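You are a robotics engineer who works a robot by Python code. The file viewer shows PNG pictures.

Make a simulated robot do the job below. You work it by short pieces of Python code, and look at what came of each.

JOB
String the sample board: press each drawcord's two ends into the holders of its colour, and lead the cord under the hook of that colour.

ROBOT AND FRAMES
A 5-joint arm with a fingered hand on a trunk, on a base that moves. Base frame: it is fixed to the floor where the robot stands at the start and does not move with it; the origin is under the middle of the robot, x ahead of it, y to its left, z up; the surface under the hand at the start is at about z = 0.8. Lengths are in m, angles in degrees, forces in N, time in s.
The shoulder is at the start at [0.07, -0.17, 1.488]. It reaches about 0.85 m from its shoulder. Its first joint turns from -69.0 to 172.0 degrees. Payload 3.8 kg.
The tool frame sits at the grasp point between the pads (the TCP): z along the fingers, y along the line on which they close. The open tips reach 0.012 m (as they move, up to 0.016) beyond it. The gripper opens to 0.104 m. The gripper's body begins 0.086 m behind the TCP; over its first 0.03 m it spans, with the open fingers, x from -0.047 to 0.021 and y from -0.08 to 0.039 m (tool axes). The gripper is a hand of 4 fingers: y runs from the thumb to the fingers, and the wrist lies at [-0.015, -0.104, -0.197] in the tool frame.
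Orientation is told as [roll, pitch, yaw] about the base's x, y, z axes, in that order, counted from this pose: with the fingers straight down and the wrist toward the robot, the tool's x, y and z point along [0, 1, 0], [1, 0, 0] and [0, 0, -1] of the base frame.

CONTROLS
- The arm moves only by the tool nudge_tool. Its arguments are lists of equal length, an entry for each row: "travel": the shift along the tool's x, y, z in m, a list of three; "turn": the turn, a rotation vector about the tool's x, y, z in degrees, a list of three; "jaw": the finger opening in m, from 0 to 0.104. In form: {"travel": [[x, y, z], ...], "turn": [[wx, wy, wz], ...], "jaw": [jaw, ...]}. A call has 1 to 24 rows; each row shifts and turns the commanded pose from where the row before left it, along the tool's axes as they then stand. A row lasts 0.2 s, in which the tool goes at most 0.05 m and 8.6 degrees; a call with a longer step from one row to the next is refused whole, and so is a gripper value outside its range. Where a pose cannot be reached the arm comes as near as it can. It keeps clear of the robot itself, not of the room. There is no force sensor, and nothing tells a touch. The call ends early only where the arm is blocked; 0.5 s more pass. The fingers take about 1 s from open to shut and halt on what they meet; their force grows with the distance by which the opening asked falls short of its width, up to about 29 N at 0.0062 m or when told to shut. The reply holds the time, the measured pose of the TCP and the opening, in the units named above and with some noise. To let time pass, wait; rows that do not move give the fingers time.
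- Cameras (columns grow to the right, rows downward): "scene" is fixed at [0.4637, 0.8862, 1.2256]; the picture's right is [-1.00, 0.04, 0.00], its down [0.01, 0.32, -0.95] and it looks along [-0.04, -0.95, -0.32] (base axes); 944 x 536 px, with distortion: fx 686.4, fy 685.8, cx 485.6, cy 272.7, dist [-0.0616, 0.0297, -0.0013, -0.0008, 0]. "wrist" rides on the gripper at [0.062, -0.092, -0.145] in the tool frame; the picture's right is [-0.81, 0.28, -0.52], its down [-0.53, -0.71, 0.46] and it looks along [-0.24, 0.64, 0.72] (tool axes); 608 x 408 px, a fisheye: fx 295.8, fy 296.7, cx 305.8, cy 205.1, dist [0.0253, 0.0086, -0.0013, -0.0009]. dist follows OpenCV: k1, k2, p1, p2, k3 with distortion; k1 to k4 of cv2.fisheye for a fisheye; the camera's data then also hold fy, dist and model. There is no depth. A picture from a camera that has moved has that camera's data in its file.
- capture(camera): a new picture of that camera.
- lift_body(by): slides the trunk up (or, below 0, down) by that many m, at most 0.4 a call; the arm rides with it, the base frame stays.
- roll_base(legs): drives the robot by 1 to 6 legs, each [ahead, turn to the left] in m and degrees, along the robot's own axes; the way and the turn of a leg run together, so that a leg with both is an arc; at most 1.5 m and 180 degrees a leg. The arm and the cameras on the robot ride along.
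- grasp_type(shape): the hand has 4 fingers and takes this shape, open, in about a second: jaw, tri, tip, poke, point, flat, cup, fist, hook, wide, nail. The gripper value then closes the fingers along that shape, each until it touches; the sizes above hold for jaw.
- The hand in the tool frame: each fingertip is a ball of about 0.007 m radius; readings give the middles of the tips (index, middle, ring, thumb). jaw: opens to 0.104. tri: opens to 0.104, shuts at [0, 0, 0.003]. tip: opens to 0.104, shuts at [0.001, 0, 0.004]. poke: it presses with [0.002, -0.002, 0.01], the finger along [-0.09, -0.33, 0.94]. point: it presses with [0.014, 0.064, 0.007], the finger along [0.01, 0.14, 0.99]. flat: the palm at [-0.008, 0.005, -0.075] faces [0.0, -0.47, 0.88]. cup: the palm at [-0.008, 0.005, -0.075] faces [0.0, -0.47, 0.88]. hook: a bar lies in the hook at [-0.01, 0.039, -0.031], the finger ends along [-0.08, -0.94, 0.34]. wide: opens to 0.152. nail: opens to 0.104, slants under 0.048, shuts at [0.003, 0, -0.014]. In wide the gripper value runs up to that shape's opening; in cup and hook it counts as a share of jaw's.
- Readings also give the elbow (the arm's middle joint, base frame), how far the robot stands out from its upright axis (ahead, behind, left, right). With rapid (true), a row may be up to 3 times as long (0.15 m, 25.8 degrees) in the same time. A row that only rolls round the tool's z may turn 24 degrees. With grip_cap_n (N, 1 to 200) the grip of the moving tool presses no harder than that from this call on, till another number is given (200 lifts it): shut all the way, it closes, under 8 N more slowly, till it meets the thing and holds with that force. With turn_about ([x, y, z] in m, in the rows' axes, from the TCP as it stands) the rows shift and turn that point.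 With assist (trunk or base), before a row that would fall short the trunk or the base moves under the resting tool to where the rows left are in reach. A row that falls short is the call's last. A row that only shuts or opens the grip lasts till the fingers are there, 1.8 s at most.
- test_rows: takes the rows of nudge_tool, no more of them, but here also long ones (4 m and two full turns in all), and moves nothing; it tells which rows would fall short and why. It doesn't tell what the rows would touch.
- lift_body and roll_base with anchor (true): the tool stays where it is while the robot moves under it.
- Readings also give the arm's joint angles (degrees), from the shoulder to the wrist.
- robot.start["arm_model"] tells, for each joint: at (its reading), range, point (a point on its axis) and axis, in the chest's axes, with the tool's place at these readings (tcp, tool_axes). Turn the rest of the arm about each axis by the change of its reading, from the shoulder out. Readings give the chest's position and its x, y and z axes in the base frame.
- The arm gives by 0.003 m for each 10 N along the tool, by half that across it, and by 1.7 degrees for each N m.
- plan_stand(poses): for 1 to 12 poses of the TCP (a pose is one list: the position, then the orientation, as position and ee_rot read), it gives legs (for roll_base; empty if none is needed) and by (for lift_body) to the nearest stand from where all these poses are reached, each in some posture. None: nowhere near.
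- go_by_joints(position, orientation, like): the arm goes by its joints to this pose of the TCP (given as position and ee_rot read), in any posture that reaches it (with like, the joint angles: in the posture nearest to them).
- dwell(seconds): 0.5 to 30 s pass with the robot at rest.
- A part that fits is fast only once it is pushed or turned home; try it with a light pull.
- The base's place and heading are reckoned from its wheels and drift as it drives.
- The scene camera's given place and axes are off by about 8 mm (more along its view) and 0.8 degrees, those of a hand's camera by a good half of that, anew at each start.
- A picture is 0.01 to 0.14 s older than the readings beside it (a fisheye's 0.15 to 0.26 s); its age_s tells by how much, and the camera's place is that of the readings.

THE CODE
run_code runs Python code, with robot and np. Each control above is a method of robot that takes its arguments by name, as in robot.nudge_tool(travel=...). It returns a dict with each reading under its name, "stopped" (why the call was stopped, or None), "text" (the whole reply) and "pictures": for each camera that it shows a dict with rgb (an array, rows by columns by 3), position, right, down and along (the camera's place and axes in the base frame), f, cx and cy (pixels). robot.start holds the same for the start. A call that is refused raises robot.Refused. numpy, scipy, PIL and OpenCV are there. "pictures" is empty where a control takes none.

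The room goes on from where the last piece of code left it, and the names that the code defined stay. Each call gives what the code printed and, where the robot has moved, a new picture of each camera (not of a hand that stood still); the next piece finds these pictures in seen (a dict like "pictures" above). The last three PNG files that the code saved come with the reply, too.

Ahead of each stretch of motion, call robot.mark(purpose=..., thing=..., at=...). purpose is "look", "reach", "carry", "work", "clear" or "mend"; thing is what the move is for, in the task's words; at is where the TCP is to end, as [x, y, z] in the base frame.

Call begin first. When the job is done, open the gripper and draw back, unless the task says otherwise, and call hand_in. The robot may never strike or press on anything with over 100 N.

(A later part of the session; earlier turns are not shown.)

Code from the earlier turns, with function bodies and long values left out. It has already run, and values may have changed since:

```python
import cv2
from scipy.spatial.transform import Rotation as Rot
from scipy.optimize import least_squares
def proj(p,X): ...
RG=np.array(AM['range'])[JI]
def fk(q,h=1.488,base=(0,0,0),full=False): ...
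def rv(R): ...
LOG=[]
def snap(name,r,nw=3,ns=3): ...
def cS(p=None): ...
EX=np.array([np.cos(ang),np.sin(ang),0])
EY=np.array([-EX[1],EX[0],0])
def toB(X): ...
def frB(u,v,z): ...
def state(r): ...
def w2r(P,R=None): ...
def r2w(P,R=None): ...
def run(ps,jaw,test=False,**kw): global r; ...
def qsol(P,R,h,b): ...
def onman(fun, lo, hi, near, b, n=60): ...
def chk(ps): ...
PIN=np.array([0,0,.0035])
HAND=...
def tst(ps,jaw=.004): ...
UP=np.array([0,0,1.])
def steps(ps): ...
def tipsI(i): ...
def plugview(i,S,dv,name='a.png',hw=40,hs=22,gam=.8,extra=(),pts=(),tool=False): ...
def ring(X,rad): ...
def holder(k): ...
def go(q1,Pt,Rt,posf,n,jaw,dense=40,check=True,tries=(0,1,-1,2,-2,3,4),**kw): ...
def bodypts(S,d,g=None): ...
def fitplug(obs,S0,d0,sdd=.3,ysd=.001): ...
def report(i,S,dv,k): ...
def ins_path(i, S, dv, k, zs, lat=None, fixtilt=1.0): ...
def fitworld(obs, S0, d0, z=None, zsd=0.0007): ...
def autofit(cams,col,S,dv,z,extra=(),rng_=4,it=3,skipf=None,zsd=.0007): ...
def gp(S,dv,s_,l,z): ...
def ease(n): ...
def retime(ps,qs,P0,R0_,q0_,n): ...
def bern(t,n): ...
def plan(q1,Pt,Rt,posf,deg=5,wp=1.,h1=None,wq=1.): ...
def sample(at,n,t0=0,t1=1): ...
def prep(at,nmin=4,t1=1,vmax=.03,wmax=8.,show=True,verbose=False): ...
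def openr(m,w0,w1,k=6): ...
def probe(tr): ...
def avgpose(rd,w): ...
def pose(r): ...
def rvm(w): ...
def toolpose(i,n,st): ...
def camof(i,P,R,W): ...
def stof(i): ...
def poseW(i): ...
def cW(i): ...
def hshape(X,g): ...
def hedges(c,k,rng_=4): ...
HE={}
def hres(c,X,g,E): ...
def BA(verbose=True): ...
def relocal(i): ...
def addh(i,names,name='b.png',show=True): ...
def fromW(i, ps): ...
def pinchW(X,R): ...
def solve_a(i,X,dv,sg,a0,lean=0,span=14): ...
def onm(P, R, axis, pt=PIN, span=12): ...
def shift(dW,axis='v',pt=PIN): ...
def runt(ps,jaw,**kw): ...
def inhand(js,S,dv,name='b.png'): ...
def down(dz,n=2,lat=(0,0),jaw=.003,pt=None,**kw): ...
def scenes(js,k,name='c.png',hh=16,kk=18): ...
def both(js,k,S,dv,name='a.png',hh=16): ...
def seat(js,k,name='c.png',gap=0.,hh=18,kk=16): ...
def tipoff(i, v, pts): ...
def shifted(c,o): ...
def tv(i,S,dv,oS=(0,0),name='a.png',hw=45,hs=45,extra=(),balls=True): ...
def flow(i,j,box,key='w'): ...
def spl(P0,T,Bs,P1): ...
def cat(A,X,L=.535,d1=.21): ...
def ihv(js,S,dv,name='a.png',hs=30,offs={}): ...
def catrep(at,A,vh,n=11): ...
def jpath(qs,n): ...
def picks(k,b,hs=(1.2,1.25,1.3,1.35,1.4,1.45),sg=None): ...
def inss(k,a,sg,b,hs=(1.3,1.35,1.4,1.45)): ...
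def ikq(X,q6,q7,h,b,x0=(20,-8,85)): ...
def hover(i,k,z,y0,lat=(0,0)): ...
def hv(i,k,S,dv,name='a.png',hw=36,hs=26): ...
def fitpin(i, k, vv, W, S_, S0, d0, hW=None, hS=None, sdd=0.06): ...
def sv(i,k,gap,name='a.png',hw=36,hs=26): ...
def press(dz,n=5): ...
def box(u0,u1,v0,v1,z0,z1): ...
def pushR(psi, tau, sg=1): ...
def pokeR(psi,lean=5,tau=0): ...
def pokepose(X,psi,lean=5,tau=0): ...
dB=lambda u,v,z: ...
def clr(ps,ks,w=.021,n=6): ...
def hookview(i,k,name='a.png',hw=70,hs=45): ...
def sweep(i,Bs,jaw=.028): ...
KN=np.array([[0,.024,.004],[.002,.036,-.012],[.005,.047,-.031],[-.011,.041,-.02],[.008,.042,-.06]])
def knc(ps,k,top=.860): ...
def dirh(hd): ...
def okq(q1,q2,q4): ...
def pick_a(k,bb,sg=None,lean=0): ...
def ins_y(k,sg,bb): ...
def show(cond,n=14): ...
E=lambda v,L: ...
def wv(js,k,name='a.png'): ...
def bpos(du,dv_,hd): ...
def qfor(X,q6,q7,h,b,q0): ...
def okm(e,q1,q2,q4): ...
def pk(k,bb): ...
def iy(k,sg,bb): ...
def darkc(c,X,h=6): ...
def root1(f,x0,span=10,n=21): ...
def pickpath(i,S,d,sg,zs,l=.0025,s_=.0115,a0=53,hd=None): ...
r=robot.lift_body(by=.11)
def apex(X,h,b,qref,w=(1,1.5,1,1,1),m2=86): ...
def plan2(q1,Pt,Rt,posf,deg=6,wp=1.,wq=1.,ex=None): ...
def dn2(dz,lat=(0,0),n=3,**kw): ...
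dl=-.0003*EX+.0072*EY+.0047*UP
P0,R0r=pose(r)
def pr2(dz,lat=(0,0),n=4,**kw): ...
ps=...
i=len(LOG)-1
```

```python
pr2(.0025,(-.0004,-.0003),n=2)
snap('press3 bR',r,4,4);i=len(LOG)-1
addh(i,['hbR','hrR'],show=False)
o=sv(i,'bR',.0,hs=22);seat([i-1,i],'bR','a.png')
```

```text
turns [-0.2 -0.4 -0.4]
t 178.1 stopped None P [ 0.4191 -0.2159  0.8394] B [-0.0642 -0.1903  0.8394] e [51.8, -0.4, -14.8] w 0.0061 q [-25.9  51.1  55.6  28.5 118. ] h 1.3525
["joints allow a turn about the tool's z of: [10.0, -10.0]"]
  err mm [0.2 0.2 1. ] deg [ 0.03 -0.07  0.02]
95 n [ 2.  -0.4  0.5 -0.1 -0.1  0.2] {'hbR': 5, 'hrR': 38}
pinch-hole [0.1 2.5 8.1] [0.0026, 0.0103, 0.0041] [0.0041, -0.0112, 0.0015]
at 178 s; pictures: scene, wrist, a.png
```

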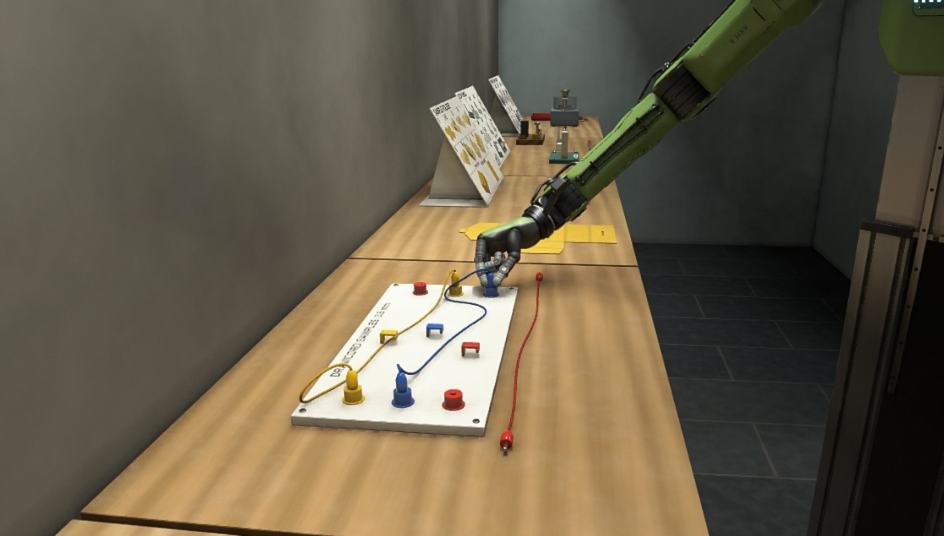

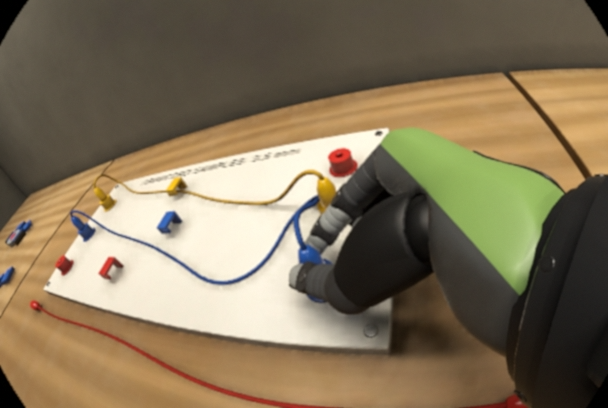

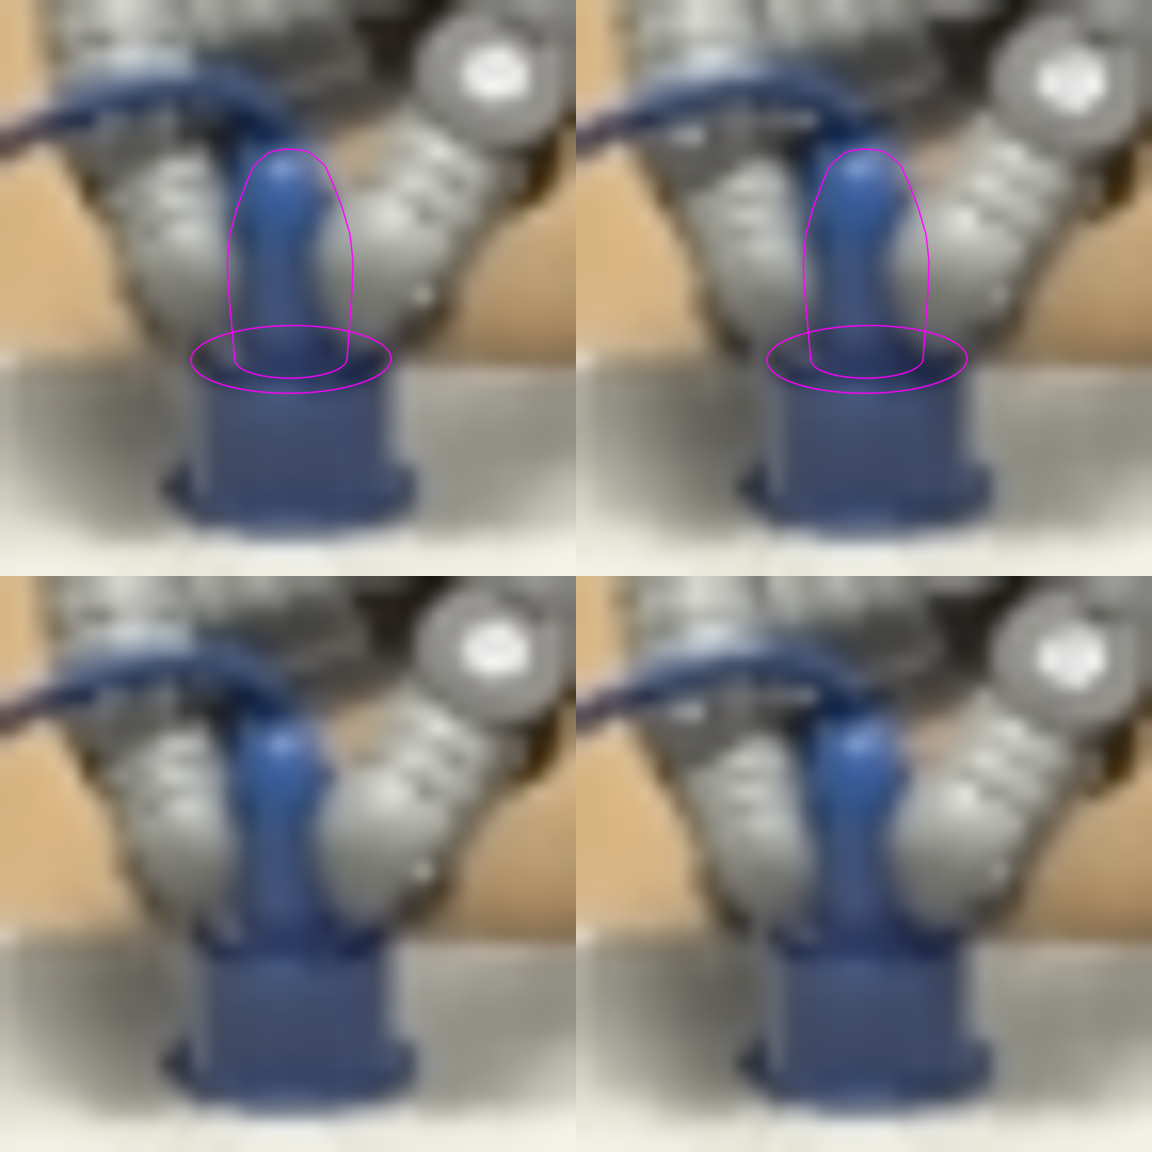

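```python
def trace(c,col,vs,u0,z=.8168,w=.018):
    # cord centre u at the given v's (B frame), following from u0
    out=[];im=c['rgb'].astype(float)
    for v_ in vs:
        U=np.arange(u0-w,u0+w,.0004);px=proj(c,np.array([frB(x,v_,z) for x in U])).astype(np.float32)
        s=cv2.remap(im.astype(np.float32),px[None,:,0],px[None,:,1],cv2.INTER_CUBIC)[0]
        sc={'b':s[:,2]-s[:,0],'y':s[:,0]+s[:,1]-2*s[:,2],'r':s[:,0]-s[:,1]}[col];sc=sc-np.median(sc);m=sc.argmax();k=(sc>sc[m]*.5)&(np.abs(U-U[m])<.004);u0=(U[k]*sc[k]).sum()/sc[k].sum();out.append((round(float(u0),4),v_))
    return out
cs_=cS(LOG[i]['s'])
print(trace(cs_,'b',[.09,.07,.05,.03,.013,0,-.012,-.025,-.037,-.05,-.07,-.09],-.012,w=.01))
print(trace(cW(i),'b',[.09,.07,.05,.03,.013,0,-.012,-.025,-.037,-.05,-.07,-.09],-.012,w=.01))
print(trace(cW(i),'y',[-.11,-.09,-.07,-.05,-.037,-.02,-.005],.015,w=.012))
q,h,b=state(r)
X=frB(-.062,-.035,.8225)
for lean in (5,):
  o=onman(lambda p:(*pokepose(X,p,lean),h),-140,-60,-102,b);print(o[0],o[3]);P,R=r2w(o[1],o[2]);print(np.array([toB(P+R@x) for x in np.vstack([[0,.021,.0045],[0,-.022,.003],KN,HAND])]).round(3))
```

```text
[(-0.006, 0.09), (-0.0102, 0.07), (-0.0142, 0.05), (-0.0194, 0.03), (-0.0239, 0.013), (-0.0277, 0), (-0.0316, -0.012), (-0.036, -0.025), (-0.0408, -0.037), (-0.0458, -0.05), (-0.0537, -0.07), (-0.0614, -0.09)]
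[(-0.0056, 0.09), (-0.0097, 0.07), (-0.0142, 0.05), (-0.019, 0.03), (-0.0231, 0.013), (-0.0271, 0), (-0.0313, -0.012), (-0.0358, -0.025), (-0.0402, -0.037), (-0.0454, -0.05), (-0.054, -0.07), (-0.0616, -0.09)]
[(0.0232, -0.11), (0.0275, -0.09), (0.0319, -0.07), (0.0381, -0.05), (0.0425, -0.037), (0.0497, -0.02), (0.0558, -0.005)]
-110.00765852697195 [  2.9832  29.4163  86.9272 -77.0537  67.7731]
[[-0.062 -0.035  0.822]
 [-0.102 -0.02   0.828]
 [-0.059 -0.036  0.823]
 [-0.046 -0.039  0.838]
 [-0.033 -0.04   0.856]
 [-0.045 -0.053  0.845]
 [-0.034 -0.037  0.885]
 [-0.037 -0.033  0.913]
 [-0.03  -0.041  0.855]
 [-0.049 -0.04   0.823]
 [-0.114 -0.016  0.829]
 [-0.045 -0.053  0.845]
 [-0.056 -0.08   0.895]
 [-0.09  -0.075  0.918]
 [-0.134  0.057  0.981]
 [-0.168 -0.012  1.034]
 [-0.059 -0.073  0.848]]
at 178 s; pictures: none, as the robot has not moved
```

```python
robot.mark(purpose='clear',thing='blue drawcord, right end',at=[float(x) for x in w2r(frB(-.068,-.215,.88))])
ps=shift([UP*.005+EX*.001+EY*.0008,UP*.0095+EX*.0018+EY*.0015,UP*.010+EX*.0018+EY*.0012,UP*.0105+EX*.0018+EY*.0008,UP*.011+EX*.0018],pt=PIN);runt(ps,[0,0,.028,.028,.028])
snap('open2 bR',r,3,4);i=len(LOG)-1;addh(i,['hbR','hrR'],show=False);o=sv(i,'bR',0,hs=22)
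q,h,b=state(r);P0,R0r=pose(r)
Xs=frB(-.060,-.034,.8225)
o=onman(lambda p:(*pokepose(Xs+UP*.02,p,5),h),-140,-60,-102,b);psi,Pt,Rt,q1=o;print(psi,q1)
posf=spl(P0,[.17,.45,.78],[(-0.066,-0.212,0.872),(-0.075,-0.175,0.945),(-0.080,-0.065,0.905)],Pt)
at=plan2(q1,Pt,Rt,posf,deg=7,wq=.8,ex=lambda Q,T:np.r_[np.clip(Q[:,1]-70,0,None)*.6,np.clip(Q[:,4]-122,0,None)])
for t in np.linspace(0,1,13):
    P,R,qq=at(t);Pw,Rw=r2w(P,R);print(round(t,2),toB(Pw).round(3),qq.round(),'idx',toB(Pw+Rw@[0,.021,.004]).round(3),'thumb',toB(Pw+Rw@[0,-.021,.004]).round(3))
ps=prep(at,nmin=14,vmax=.035);knc(ps,'yR');knc(ps,'bR')
```

```text
turns [0.7 1.3 1.4 1.5 1.6]
t 179.6 stopped None P [ 0.419  -0.2193  0.8438] B [-0.0638 -0.1937  0.8438] e [51.4, 0.0, -13.9] w 0.0292 q [-27.   51.8  56.4  28.8 118.2] h 1.355
["joints allow a turn about the tool's z of: [10.0, -10.0]"]
  err mm [-2.  -3.  -6.6] deg [-0.29  0.38 -0.73]
96 n [-0.9 -0.3 -0.  -0.2 -1.5  3.8] {'hbR': 10, 'hrR': 35}
pinch-hole [-2.5 -1.3 12. ] [0.001, 0.0201, 0.0032] [0.0009, -0.0207, 0.0032]
-112.46737243826294 [  3.6052  29.8446  89.8278 -81.7029  69.6118]
0.0 [-0.064 -0.194  0.844] [-27.  52.  56.  29. 118.] idx [-0.043 -0.192  0.841] thumb [-0.084 -0.189  0.841]
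0.08 [-0.061 -0.205  0.852] [-39.  64.  78.  -2. 115.] idx [-0.04  -0.205  0.849] thumb [-0.082 -0.203  0.848]
0.17 [-0.066 -0.21   0.867] [-44.  70.  92. -29. 112.] idx [-0.044 -0.211  0.865] thumb [-0.086 -0.208  0.861]
0.25 [-0.068 -0.21   0.893] [-43.  71. 102. -51. 109.] idx [-0.047 -0.212  0.893] thumb [-0.088 -0.207  0.886]
0.33 [-0.07  -0.201  0.921] [-39.  69. 109. -66. 105.] idx [-0.05  -0.206  0.922] thumb [-0.089 -0.197  0.912]
0.42 [-0.074 -0.184  0.94 ] [-32.  65. 112. -77. 102.] idx [-0.053 -0.191  0.942] thumb [-0.092 -0.179  0.93 ]
0.5 [-0.077 -0.16   0.947] [-25.  59. 114. -83.  98.] idx [-0.057 -0.168  0.949] thumb [-0.094 -0.153  0.938]
0.58 [-0.078 -0.131  0.944] [-18.  53. 113. -86.  93.] idx [-0.059 -0.14   0.944] thumb [-0.096 -0.122  0.935]
0.67 [-0.079 -0.1    0.932] [-12.  46. 111. -87.  89.] idx [-0.06  -0.11   0.931] thumb [-0.097 -0.091  0.925]
0.75 [-0.08  -0.073  0.913] [ -7.  41. 107. -86.  84.] idx [-0.061 -0.083  0.911] thumb [-0.098 -0.064  0.908]
0.83 [-0.08  -0.053  0.892] [ -3.  36. 101. -85.  79.] idx [-0.061 -0.062  0.888] thumb [-0.099 -0.043  0.887]
0.92 [-0.08  -0.038  0.869] [  0.  33.  96. -83.  75.] idx [-0.061 -0.046  0.865] thumb [-0.099 -0.029  0.866]
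1.0 [-0.079 -0.026  0.849] [  4.  30.  90. -82.  70.] idx [-0.06  -0.034  0.843] thumb [-0.099 -0.018  0.847]
rows 20 (np.float64(0.0278), np.float64(7.92)) q range [-44.  30.  59. -87.  70.] [  4.  71. 114.  26. 118.]
max u [-0.027 -0.01  -0.025 -0.094 -0.02  -0.028 -0.065 -0.128 -0.165 -0.027] 
min z [0.91  0.869 0.843 0.843 0.85  0.861 0.868 0.987 0.963 0.833]
yR [ 16.  15.  15.  17.  19.  24.  31.  39.  50.  65.  80.  90.  96. 101. 109. 111. 113. 116. 120. 122.]
bR [ -3.  -4.  -3.   0.   4.   7.  10.  17.  29.  44.  60.  73.  81.  87.  94.  94.  96. 101. 106. 110.]
at 180 s; pictures: scene, wrist, a.png
```

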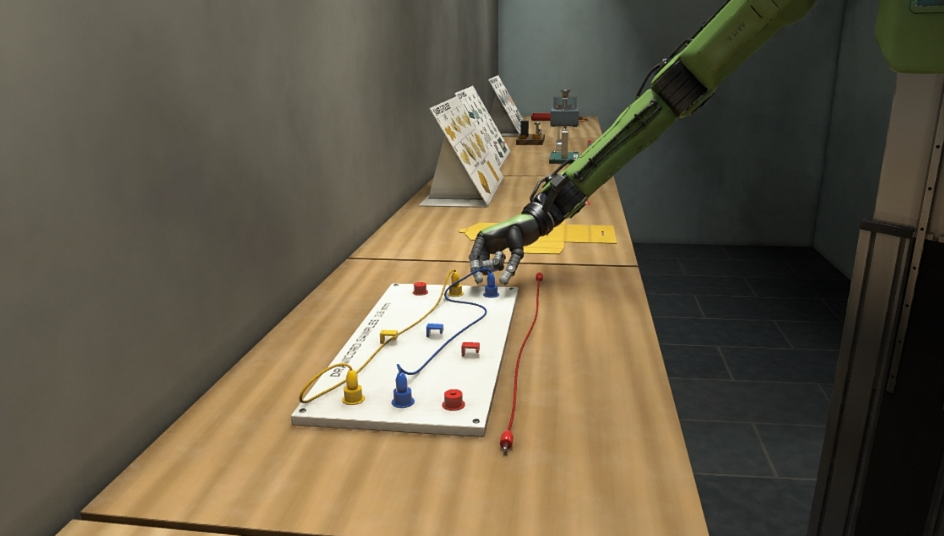

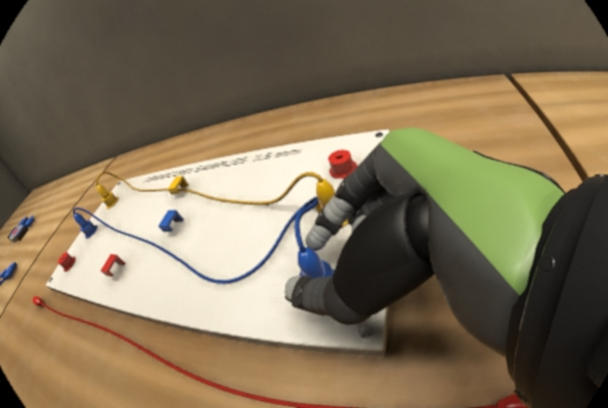

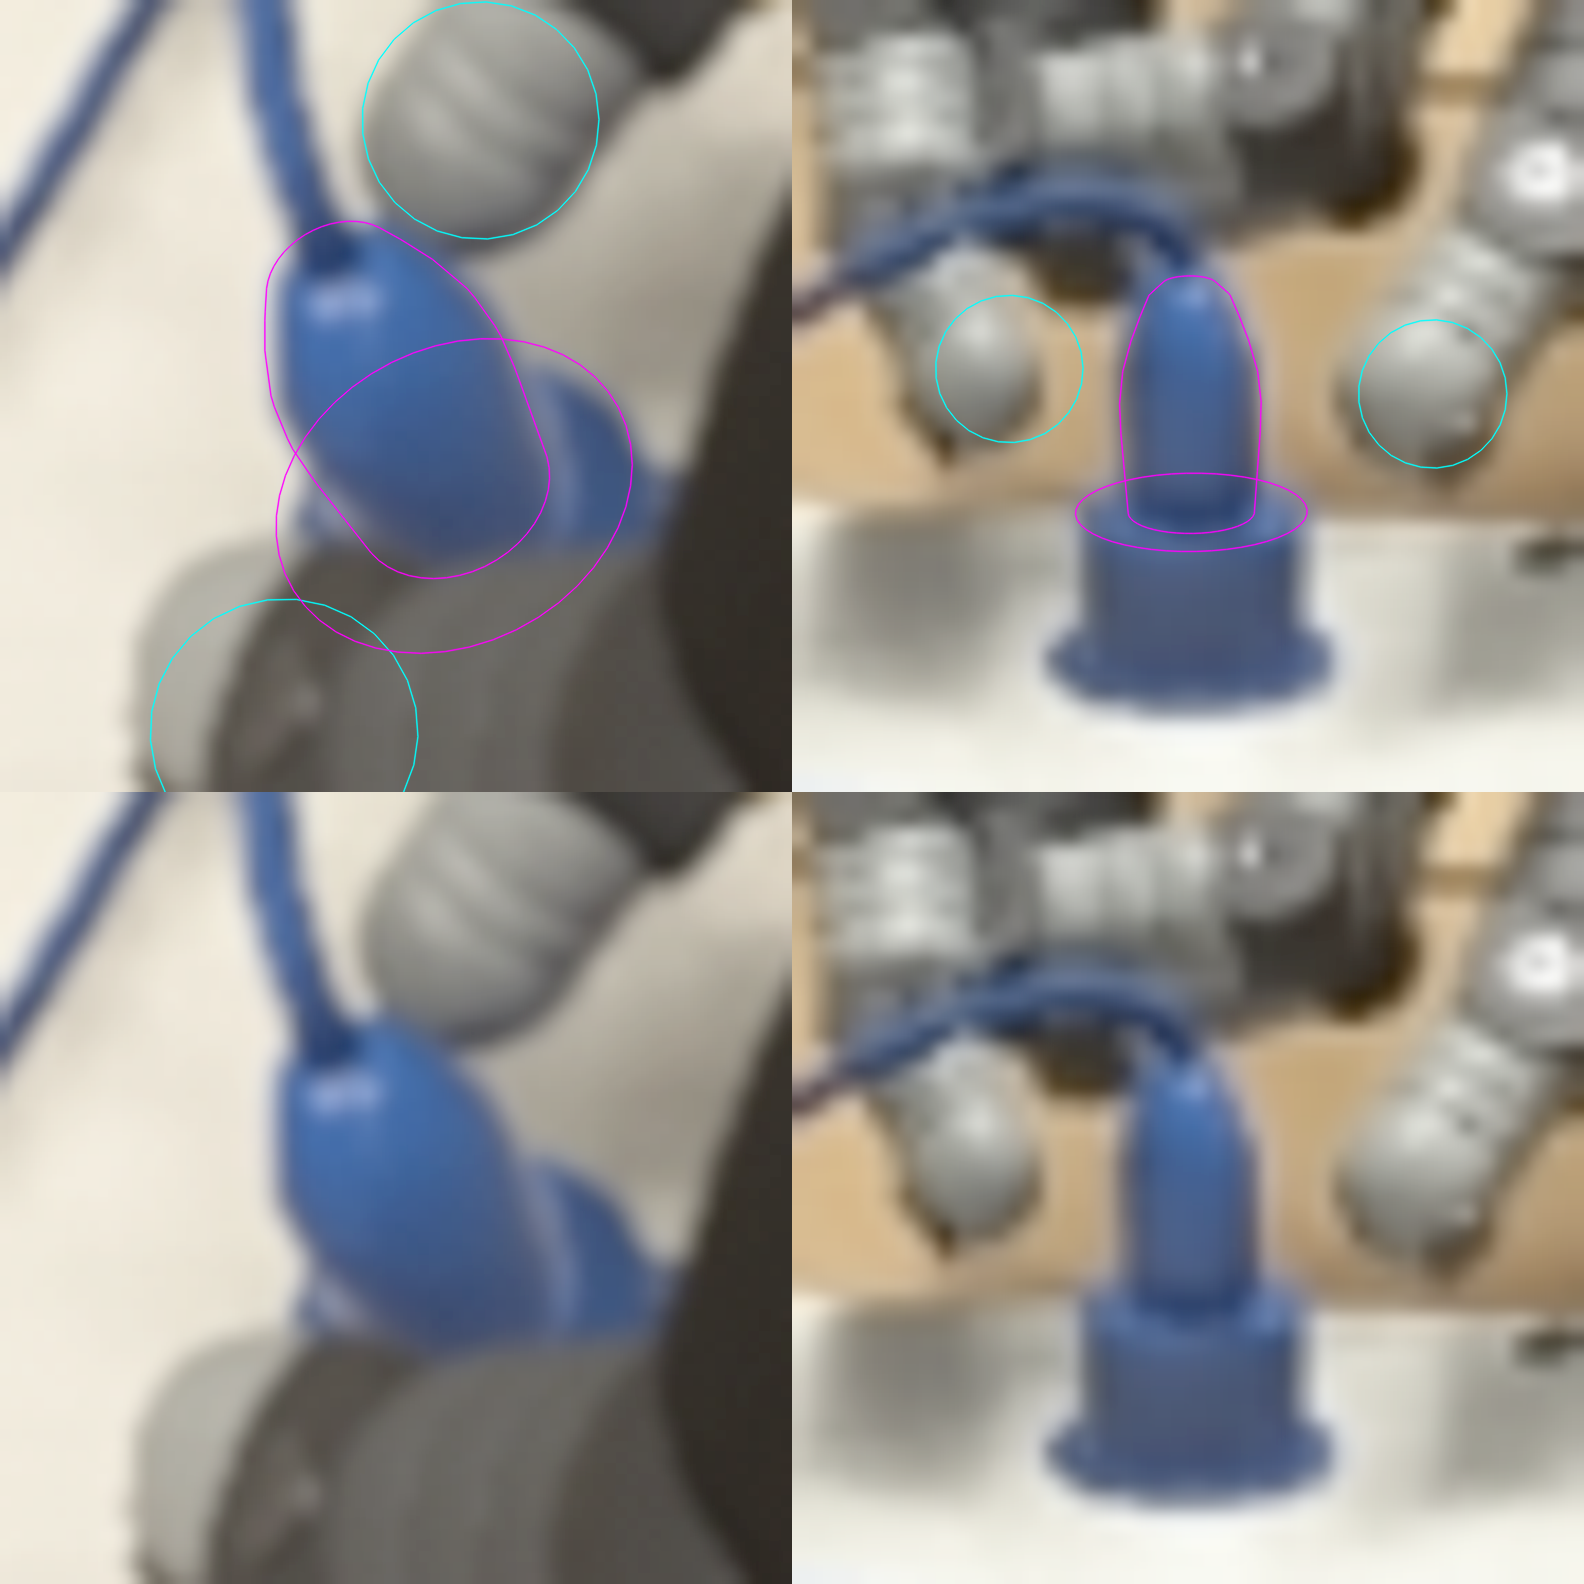

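```python
posf=spl(P0,[.17,.45,.78],[(-0.066,-0.216,0.876),(-0.078,-0.185,0.945),(-0.080,-0.068,0.907)],Pt)
at=plan2(q1,Pt,Rt,posf,deg=7,wq=.8,ex=lambda Q,T:np.r_[np.clip(Q[:,1]-75,0,None)*.6,np.clip(Q[:,4]-122,0,None),np.clip(29-260*T**1.4-Q[:,3],0,None)*.3])
for t in np.linspace(0,1,13):
    P,R,qq=at(t);Pw,Rw=r2w(P,R);print(round(t,2),toB(Pw).round(3),qq.round(),'idx',toB(Pw+Rw@[0,.021,.004]).round(3),'thumb',toB(Pw+Rw@[0,-.021,.004]).round(3))
ps=prep(at,nmin=14,vmax=.035);knc(ps,'yR');knc(ps,'bR')
```

```text
0.0 [-0.064 -0.194  0.844] [-27.  52.  56.  29. 118.] idx [-0.043 -0.192  0.841] thumb [-0.084 -0.189  0.841]
0.08 [-0.066 -0.207  0.862] [-39.  66.  72.  18.  70.] idx [-0.051 -0.193  0.863] thumb [-0.081 -0.22   0.853]
0.17 [-0.064 -0.216  0.869] [-47.  75.  86.   1.  32.] idx [-0.057 -0.197  0.864] thumb [-0.067 -0.237  0.868]
0.25 [-0.064 -0.214  0.887] [-51.  78.  97. -18.   4.] idx [-0.061 -0.196  0.874] thumb [-0.06  -0.233  0.894]
0.33 [-0.068 -0.204  0.911] [-49.  77. 106. -36. -15.] idx [-0.066 -0.19   0.895] thumb [-0.063 -0.221  0.924]
0.42 [-0.073 -0.19   0.934] [-44.  72. 112. -49. -24.] idx [-0.07  -0.177  0.917] thumb [-0.07  -0.206  0.948]
0.5 [-0.079 -0.17   0.946] [-36.  65. 115. -58. -26.] idx [-0.073 -0.157  0.931] thumb [-0.078 -0.187  0.959]
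0.58 [-0.082 -0.142  0.946] [-28.  56. 116. -63. -20.] idx [-0.073 -0.127  0.933] thumb [-0.085 -0.161  0.955]
0.67 [-0.082 -0.108  0.935] [-19.  48. 114. -66.  -9.] idx [-0.069 -0.093  0.926] thumb [-0.09  -0.128  0.938]
0.75 [-0.081 -0.076  0.916] [-12.  42. 109. -68.   6.] idx [-0.064 -0.063  0.911] thumb [-0.094 -0.093  0.915]
0.83 [-0.079 -0.053  0.893] [ -6.  37. 104. -71.  25.] idx [-0.06  -0.045  0.889] thumb [-0.097 -0.063  0.889]
0.92 [-0.078 -0.039  0.869] [ -2.  33.  97. -76.  46.] idx [-0.057 -0.039  0.865] thumb [-0.099 -0.041  0.865]
1.0 [-0.079 -0.026  0.849] [  4.  30.  90. -82.  70.] idx [-0.06  -0.034  0.843] thumb [-0.099 -0.018  0.847]
rows 46 (np.float64(0.0177), np.float64(7.94)) q range [-51.  30.  57. -82. -26.] [  4.  78. 116.  29. 116.]
max u [-0.033 -0.015 -0.029 -0.06  -0.023 -0.019 -0.046 -0.128 -0.156 -0.02 ] 
min z [0.91  0.87  0.843 0.842 0.85  0.86  0.867 0.973 0.958 0.833]
yR [ 16.  16.  16.  17.  18.  20.  22.  25.  28.  30.  33.  35.  38.  39.  40.  41.  43.  44.  46.  48.  51.  55.  62.  73.  84.  92.  99. 105. 110. 116. 119.
 123. 126. 130. 135. 139. 144. 141. 136. 131. 127. 123. 121. 120. 121. 122.]
bR [ -2.  -1.  -0.   1.   3.   2.   1.  -0.  -2.  -3.  -4.  -5.  -6.  -7.  -8.  -8.  -8.  -7.  -5.  -1.   4.  12.  24.  40.  54.  65.  74.  81.  86.  88.  91.
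  95.  99. 104. 109. 114. 119. 124. 128. 126. 121. 116. 112. 110. 109. 110.]
at 180 s; pictures: scene, wrist
```

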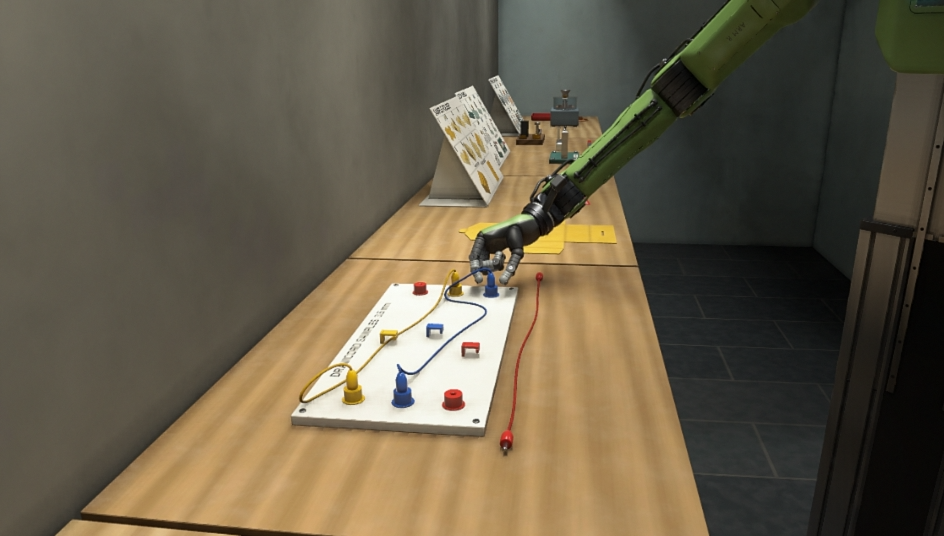

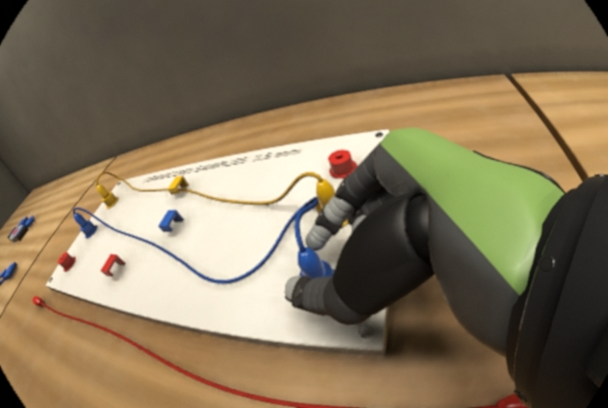

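```python
def plan3(st,q1,Pt,Rt,posf,deg=6,wp=1.,wq=1.,ex=None,mono=True):
    q,h,b=state(r);P0,R0r=st;q=qsol(P0,R0r,h,b)[1]
    pa,ra=fk(q,h,b);pb,rb=fk(q1,h,b);T=np.linspace(0,1,17)[1:-1];B=bern(T,deg)
    lin=q+np.linspace(0,1,deg+1)[:,None]*(q1-q);want=np.array([posf(t)-(1-t)*(P0-pa)-t*(Pt-pb) for t in T])
    def C(x): c=lin.copy();c[1:-1]+=x.reshape(-1,5);return c
    lo,hi=min(q[4],q1[4])-3,max(q[4],q1[4])+3
    def f(x):
        c=C(x);Q=B@c;pp=np.array([fk(a,h,b)[0] for a in Q])
        return np.r_[((pp-want)*250*wp).ravel(),np.diff(c,2,axis=0).ravel()*.06*wq,x*.02*wq,np.clip(RG[:,0]+4-Q,0,None).ravel(),np.clip(Q-RG[:,1]+4,0,None).ravel(),np.clip(lo-Q[:,4],0,None),np.clip(Q[:,4]-hi,0,None),np.clip(Q[:,1]-80,0,None),np.clip(-7-Q[:,1],0,None)*.5,ex(Q,T) if ex else []]
    c=C(least_squares(f,np.zeros((deg-1)*5),max_nfev=40).x)
    wa,wb=rv(R0r@ra.T),rv(Rt@rb.T)
    def at(t):
        qq=(bern(t,deg)@c)[0];p,R=fk(qq,h,b);return p+(1-t)*(P0-pa)+t*(Pt-pb),Rot.from_rotvec((1-t)*wa+t*wb).as_matrix()@R,qq
    return at
def join(pre,at,nmin=8,vmax=.035,post=()):
    for n in range(nmin,40):
        ps,qs=sample(at,n);ps=pre+ps+list(post);st=steps(ps)
        if st[0]>vmax or st[1]>8:continue
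        t=tst(ps[:24])
        if t.startswith('every'):print('rows',len(ps),st,qs.min(0).round(),qs.max(0).round());chk(ps);return ps
        print(n,t[:60])
    raise RuntimeError('no path')
def rep(at,n=9):
    for t in np.linspace(0,1,n):
        P,R,qq=at(t);Pw,Rw=r2w(P,R);print(round(t,2),toB(Pw).round(3),qq.round(),'idx',toB(Pw+Rw@[0,.021,.004]).round(3),'thumb',toB(Pw+Rw@[0,-.021,.004]).round(3),'cam',toB(Pw+Rw@[.062,-.092,-.145]).round(3))
pre=shift([-EY*.006+UP*.006,-EY*.014+UP*.017,-EY*.018+UP*.030],pt=PIN)
posf=spl(pre[-1][0],[.35,.75],[(-0.076,-0.180,0.935),(-0.080,-0.068,0.907)],Pt)
at=plan3(pre[-1],q1,Pt,Rt,posf,deg=6,wq=1.);rep(at)
ps=join(pre,at,12);knc(ps,'yR');knc(ps,'bR')
```

```text
turns [1.1 3.1 5.7]
0.0 [-0.064 -0.212  0.874] [-31.  57.  55.  36. 121.] idx [-0.043 -0.208  0.871] thumb [-0.085 -0.209  0.871] cam [-0.154 -0.288  1.013]
0.12 [-0.069 -0.207  0.901] [-36.  64.  60.  38. 118.] idx [-0.049 -0.2    0.899] thumb [-0.09  -0.208  0.898] cam [-0.151 -0.286  1.044]
0.25 [-0.074 -0.197  0.924] [-42.  72.  65.  39. 115.] idx [-0.056 -0.187  0.922] thumb [-0.095 -0.203  0.921] cam [-0.145 -0.276  1.073]
0.38 [-0.075 -0.174  0.938] [-45.  79.  70.  36. 112.] idx [-0.058 -0.161  0.935] thumb [-0.094 -0.183  0.934] cam [-0.143 -0.25   1.089]
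0.5 [-0.077 -0.14   0.936] [-45.  80.  77.  27. 107.] idx [-0.061 -0.126  0.934] thumb [-0.095 -0.15   0.931] cam [-0.153 -0.212  1.085]
0.62 [-0.081 -0.101  0.923] [-41.  75.  87.  11. 101.] idx [-0.063 -0.089  0.923] thumb [-0.099 -0.11   0.916] cam [-0.179 -0.165  1.064]
0.75 [-0.08  -0.067  0.906] [-33.  62.  97. -14.  92.] idx [-0.061 -0.059  0.907] thumb [-0.099 -0.071  0.897] cam [-0.202 -0.101  1.037]
0.88 [-0.075 -0.045  0.879] [-19.  45. 101. -45.  82.] idx [-0.053 -0.044  0.879] thumb [-0.095 -0.043  0.872] cam [-0.193 -0.022  1.017]
1.0 [-0.079 -0.026  0.849] [  4.  30.  90. -82.  70.] idx [-0.06  -0.034  0.843] thumb [-0.099 -0.018  0.847] cam [-0.128  0.061  1.001]
rows 23 (np.float64(0.0244), np.float64(7.62)) [-45.  30.  56. -82.  70.] [  4.  80. 101.  39. 120.]
max u [-0.024 -0.012 -0.029 -0.099 -0.022 -0.008 -0.03  -0.128 -0.105 -0.024] 
min z [0.913 0.873 0.843 0.848 0.854 0.862 0.869 0.989 0.961 0.836]
yR [ 19.  24.  29.  30.  36.  47.  59.  66.  73.  81.  89.  97. 104. 109. 111. 112. 111. 111. 112. 115. 118. 121. 122.]
bR [ -1.   5.  11.  13.  20.  29.  41.  53.  64.  71.  79.  89.  99. 103. 105. 105. 104. 103. 103. 104. 107. 109. 110.]
at 180 s; pictures: scene, wrist
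```

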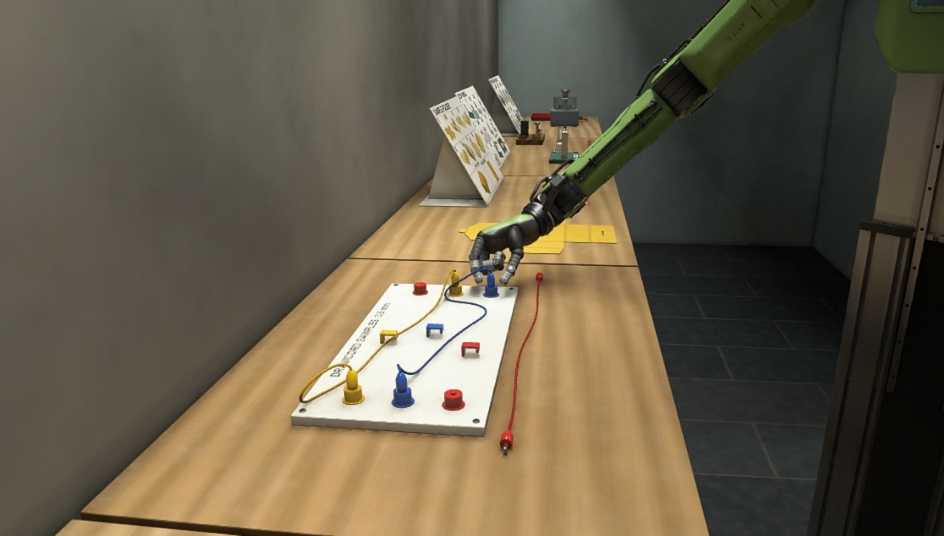

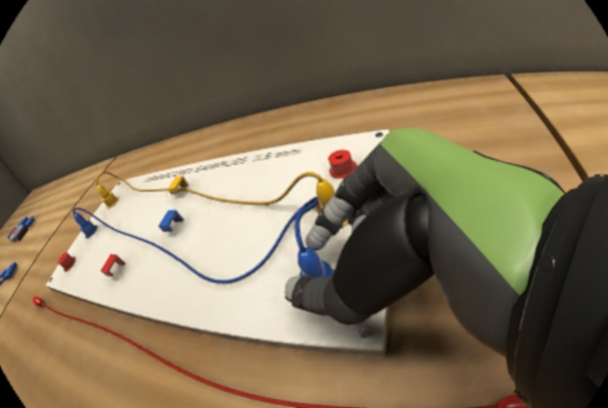

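```python
robot.mark(purpose='reach',thing='blue drawcord beside the blue hook',at=[float(x) for x in Pt])
runt(ps+ps[-1:],.028)
snap('over bhook',r,4,4);i=len(LOG)-1
addh(i,['hrL'],show=False);o=hookview(i,'b')
```

```text
t 181.4 stopped None P [ 0.4164 -0.2358  0.8729] B [-0.0636 -0.2103  0.8729] e [51.5, -0.1, -8.3] w 0.0314 q [-30.5  57.   55.4  35.7 120.7] h 1.3551
["out of reach, approached as far as the arm can: row 4 (row 4: the arm can't take that pose from this posture; short by 0.008 m and 2.0 degrees)", "joints allow a turn about the tool's z of: [10.0, 0.0]"]
  err mm [ -15.  -184.2   24.1] deg [ 46.84 -22.25  19.69]
97 n [-0.2  0.2  0.5  0.7 -0.1  0.3] {'hrL': 4}
tips [[-0.0438 -0.2067  0.8722]
 [-0.0862 -0.2088  0.8716]]
at 181 s; pictures: scene, wrist, a.png
```

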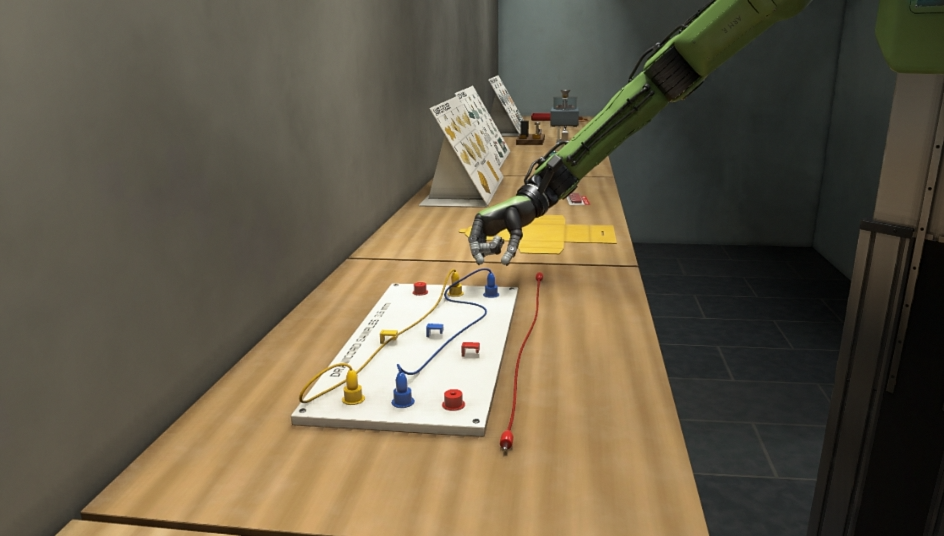

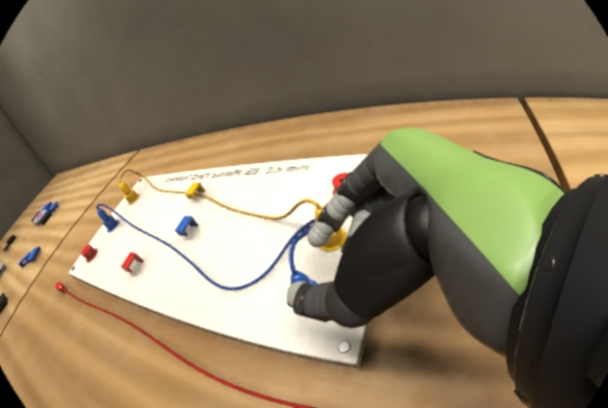

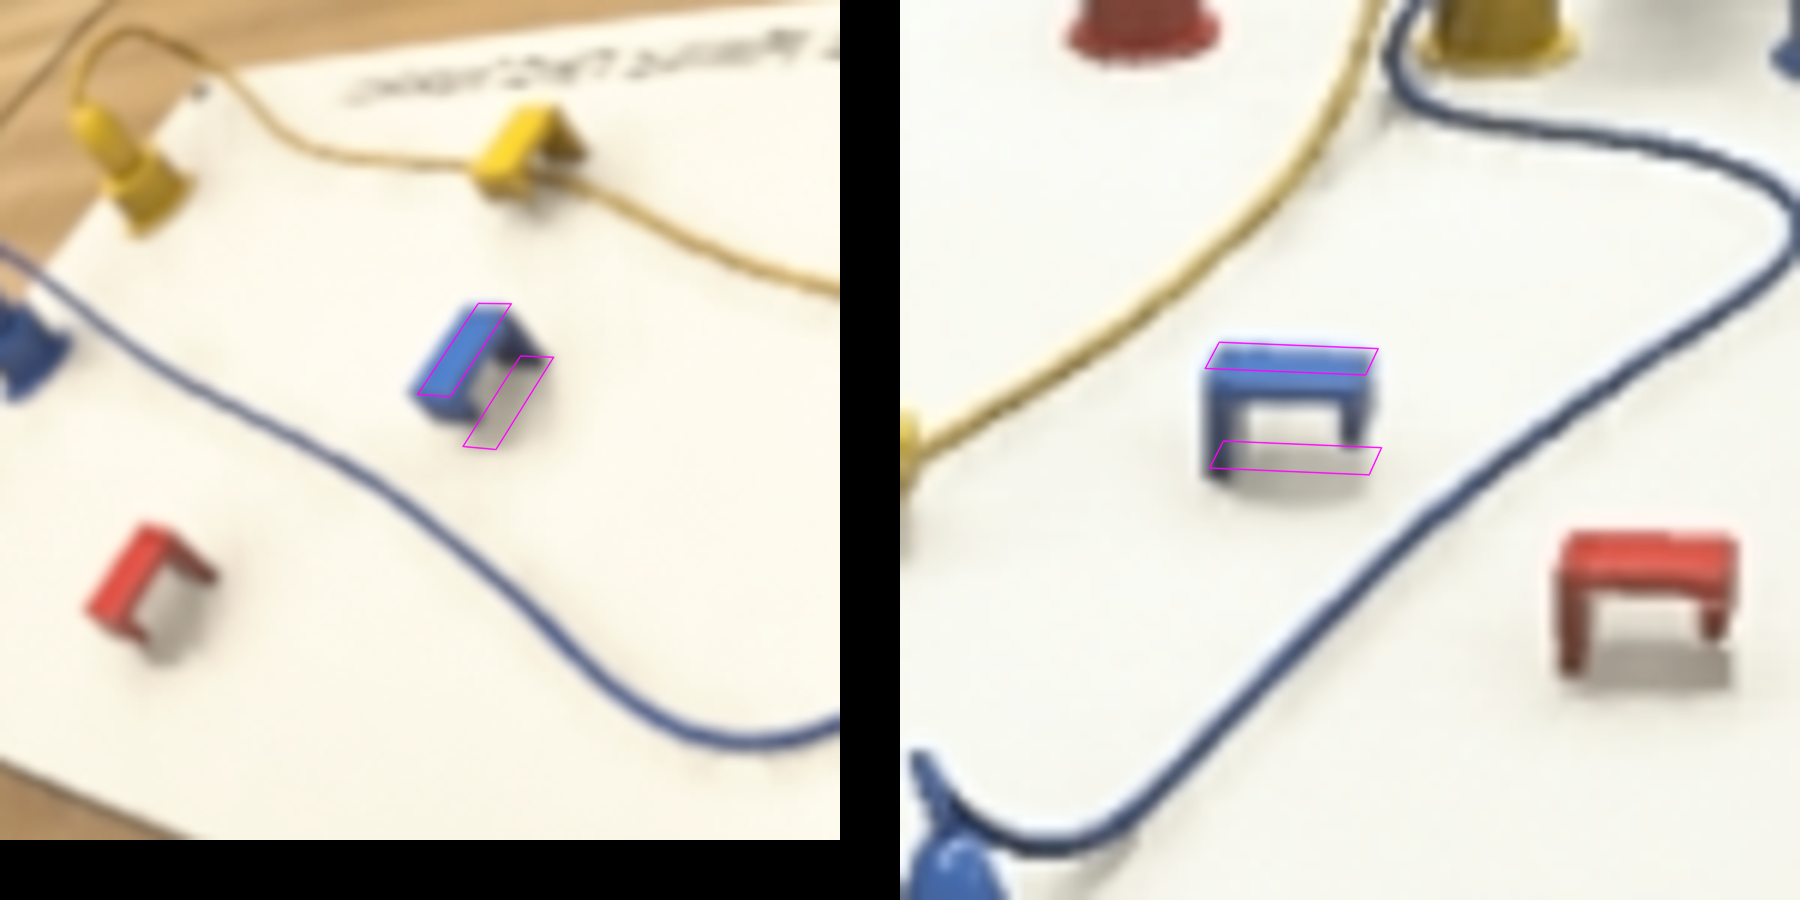

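```python
HE.pop((i,'hrL'),None)
q,h,b=state(r);P0,R0r=pose(r);print(qsol(P0,R0r,h,b))
o=onman(lambda p:(*pokepose(Xs+UP*.02,p,5),h),-140,-60,-102,b);psi,Pt,Rt,q1=o
posf=spl(P0,[.35,.75],[(-0.078,-0.180,0.930),(-0.082,-0.068,0.905)],Pt)
at=plan3((P0,R0r),q1,Pt,Rt,posf,deg=6,wq=1.,ex=lambda Q,T:np.clip(Q[:,1]-70,0,None));rep(at)
ps=join([],at,12);knc(ps,'yR');knc(ps,'bR')
```

```text
(np.float64(0.05494854296492069), array([-30.3951,  56.9946,  55.2895,  35.8319, 120.7011]))
0.0 [-0.064 -0.21   0.873] [-30.  57.  55.  36. 121.] idx [-0.043 -0.207  0.87 ] thumb [-0.085 -0.208  0.87 ] cam [-0.154 -0.287  1.012]
0.12 [-0.069 -0.205  0.898] [-32.  60.  55.  42. 122.] idx [-0.049 -0.2    0.895] thumb [-0.09  -0.205  0.895] cam [-0.152 -0.296  1.033]
0.25 [-0.077 -0.196  0.919] [-35.  64.  58.  45. 124.] idx [-0.057 -0.188  0.916] thumb [-0.098 -0.197  0.917] cam [-0.148 -0.294  1.055]
0.38 [-0.078 -0.175  0.933] [-38.  68.  64.  43. 124.] idx [-0.059 -0.166  0.93 ] thumb [-0.099 -0.178  0.931] cam [-0.142 -0.273  1.073]
0.5 [-0.079 -0.141  0.933] [-39.  71.  72.  32. 121.] idx [-0.06  -0.132  0.93 ] thumb [-0.099 -0.145  0.93 ] cam [-0.146 -0.231  1.077]
0.62 [-0.083 -0.1    0.919] [-38.  69.  84.  14. 115.] idx [-0.063 -0.092  0.917] thumb [-0.104 -0.103  0.915] cam [-0.167 -0.173  1.063]
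0.75 [-0.083 -0.064  0.901] [-32.  60.  95. -11. 105.] idx [-0.062 -0.059  0.901] thumb [-0.104 -0.064  0.895] cam [-0.192 -0.105  1.042]
0.88 [-0.075 -0.045  0.878] [-20.  45. 100. -44.  90.] idx [-0.053 -0.047  0.877] thumb [-0.094 -0.041  0.871] cam [-0.187 -0.027  1.021]
1.0 [-0.079 -0.026  0.849] [  4.  30.  90. -82.  70.] idx [-0.06  -0.034  0.843] thumb [-0.099 -0.018  0.847] cam [-0.128  0.061  1.001]
rows 18 (np.float64(0.0256), np.float64(7.53)) [-39.  30.  55. -82.  70.] [  4.  71. 100.  45. 124.]
max u [-0.024 -0.012 -0.029 -0.099 -0.022 -0.019 -0.047 -0.128 -0.126 -0.027] 
min z [0.933 0.875 0.843 0.849 0.865 0.892 0.898 1.001 0.989 0.866]
yR [ 30.  39.  51.  59.  62.  68.  76.  86.  95. 101. 104. 106. 106. 108. 111. 116. 120. 122.]
bR [ 13.  22.  34.  52.  59.  64.  70.  78.  86.  92.  95.  96.  96.  97. 100. 104. 108. 110.]
at 181 s; pictures: scene, wrist
```

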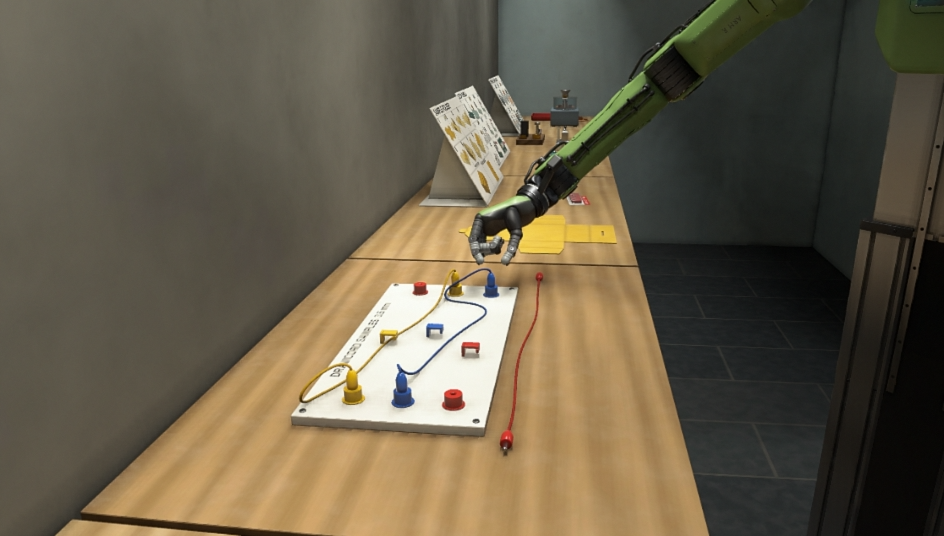

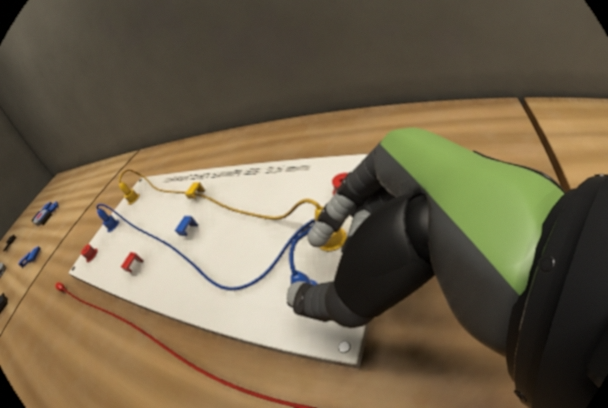

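```python
for wp in (.12,.3):
    at=plan3((P0,R0r),q1,Pt,Rt,spl(P0,[.4,.75],[(-0.078,-0.165,0.925),(-0.082,-0.072,0.90)],Pt),deg=4,wq=1.,wp=wp,ex=lambda Q,T:np.clip(Q[:,1]-70,0,None));rep(at)
    ps=join([],at,12);knc(ps,'yR');knc(ps,'bR')
```

```text
0.0 [-0.064 -0.21   0.873] [-30.  57.  55.  36. 121.] idx [-0.043 -0.207  0.87 ] thumb [-0.085 -0.208  0.87 ] cam [-0.154 -0.287  1.012]
0.12 [-0.054 -0.201  0.886] [-37.  65.  67.  23. 115.] idx [-0.033 -0.196  0.884] thumb [-0.075 -0.202  0.882] cam [-0.146 -0.254  1.034]
0.25 [-0.059 -0.173  0.888] [-40.  70.  77.  10. 109.] idx [-0.039 -0.166  0.886] thumb [-0.079 -0.176  0.883] cam [-0.157 -0.21   1.037]
0.38 [-0.068 -0.142  0.887] [-40.  70.  87.  -3. 103.] idx [-0.048 -0.135  0.886] thumb [-0.088 -0.146  0.881] cam [-0.175 -0.167  1.033]
0.5 [-0.072 -0.116  0.89 ] [-37.  66.  95. -17.  97.] idx [-0.052 -0.11   0.89 ] thumb [-0.092 -0.12   0.883] cam [-0.19  -0.126  1.029]
0.62 [-0.067 -0.097  0.894] [-31.  60. 100. -32.  91.] idx [-0.046 -0.093  0.894] thumb [-0.087 -0.099  0.886] cam [-0.192 -0.086  1.026]
0.75 [-0.059 -0.083  0.891] [-22.  51. 101. -47.  84.] idx [-0.037 -0.083  0.891] thumb [-0.078 -0.082  0.883] cam [-0.179 -0.045  1.022]
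0.88 [-0.058 -0.065  0.874] [-10.  41.  98. -64.  77.] idx [-0.037 -0.069  0.873] thumb [-0.078 -0.06   0.868] cam [-0.155  0.001  1.014]
1.0 [-0.079 -0.026  0.849] [  4.  30.  90. -82.  70.] idx [-0.06  -0.034  0.843] thumb [-0.099 -0.018  0.847] cam [-0.128  0.061  1.001]
rows 15 (np.float64(0.0247), np.float64(7.87)) [-41.  30.  57. -82.  70.] [  4.  70. 101.  34. 120.]
max u [-0.015 -0.003 -0.019 -0.088 -0.011 -0.008 -0.041 -0.128 -0.144 -0.013] 
min z [0.933 0.875 0.843 0.849 0.865 0.892 0.899 1.001 0.992 0.864]
yR [ 27.  25.  23.  28.  31.  44.  62.  76.  82.  83.  85.  94. 106. 116. 122.]
bR [ 10.  12.  10.  10.  21.  41.  59.  73.  81.  83.  84.  88.  97. 105. 110.]
0.0 [-0.064 -0.21   0.873] [-30.  57.  55.  36. 121.] idx [-0.043 -0.207  0.87 ] thumb [-0.085 -0.208  0.87 ] cam [-0.154 -0.287  1.012]
0.12 [-0.065 -0.212  0.901] [-35.  64.  59.  38. 120.] idx [-0.044 -0.206  0.898] thumb [-0.086 -0.212  0.898] cam [-0.147 -0.291  1.044]
0.25 [-0.069 -0.192  0.915] [-39.  69.  64.  36. 118.] idx [-0.049 -0.184  0.913] thumb [-0.09  -0.195  0.912] cam [-0.145 -0.271  1.061]
0.38 [-0.077 -0.161  0.915] [-40.  71.  72.  29. 115.] idx [-0.058 -0.151  0.913] thumb [-0.098 -0.165  0.911] cam [-0.154 -0.237  1.062]
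0.5 [-0.084 -0.125  0.907] [-39.  69.  80.  18. 109.] idx [-0.065 -0.115  0.906] thumb [-0.105 -0.129  0.902] cam [-0.172 -0.195  1.051]
0.62 [-0.081 -0.091  0.897] [-35.  63.  88.   1. 102.] idx [-0.061 -0.084  0.897] thumb [-0.101 -0.094  0.89 ] cam [-0.187 -0.144  1.035]
0.75 [-0.064 -0.068  0.886] [-27.  54.  94. -21.  93.] idx [-0.043 -0.065  0.887] thumb [-0.084 -0.068  0.878] cam [-0.187 -0.085  1.021]
0.88 [-0.051 -0.056  0.868] [-14.  43.  96. -48.  82.] idx [-0.03  -0.058  0.868] thumb [-0.071 -0.052  0.861] cam [-0.163 -0.019  1.008]
1.0 [-0.079 -0.026  0.849] [  4.  30.  90. -82.  70.] idx [-0.06  -0.034  0.843] thumb [-0.099 -0.018  0.847] cam [-0.128  0.061  1.001]
rows 17 (np.float64(0.0276), np.float64(7.8)) [-40.  30.  56. -82.  70.] [  4.  71.  96.  38. 121.]
max u [-0.02  -0.008 -0.017 -0.085 -0.016 -0.014 -0.043 -0.128 -0.13  -0.023] 
min z [0.933 0.875 0.843 0.848 0.865 0.893 0.9   1.001 0.992 0.866]
yR [ 31.  38.  47.  51.  52.  60.  71.  80.  86.  88.  88.  88.  91.  99. 109. 117. 122.]
bR [ 15.  25.  34.  42.  49.  52.  62.  74.  83.  88.  90.  91.  91.  95. 101. 106. 110.]
at 181 s; pictures: scene, wrist
```

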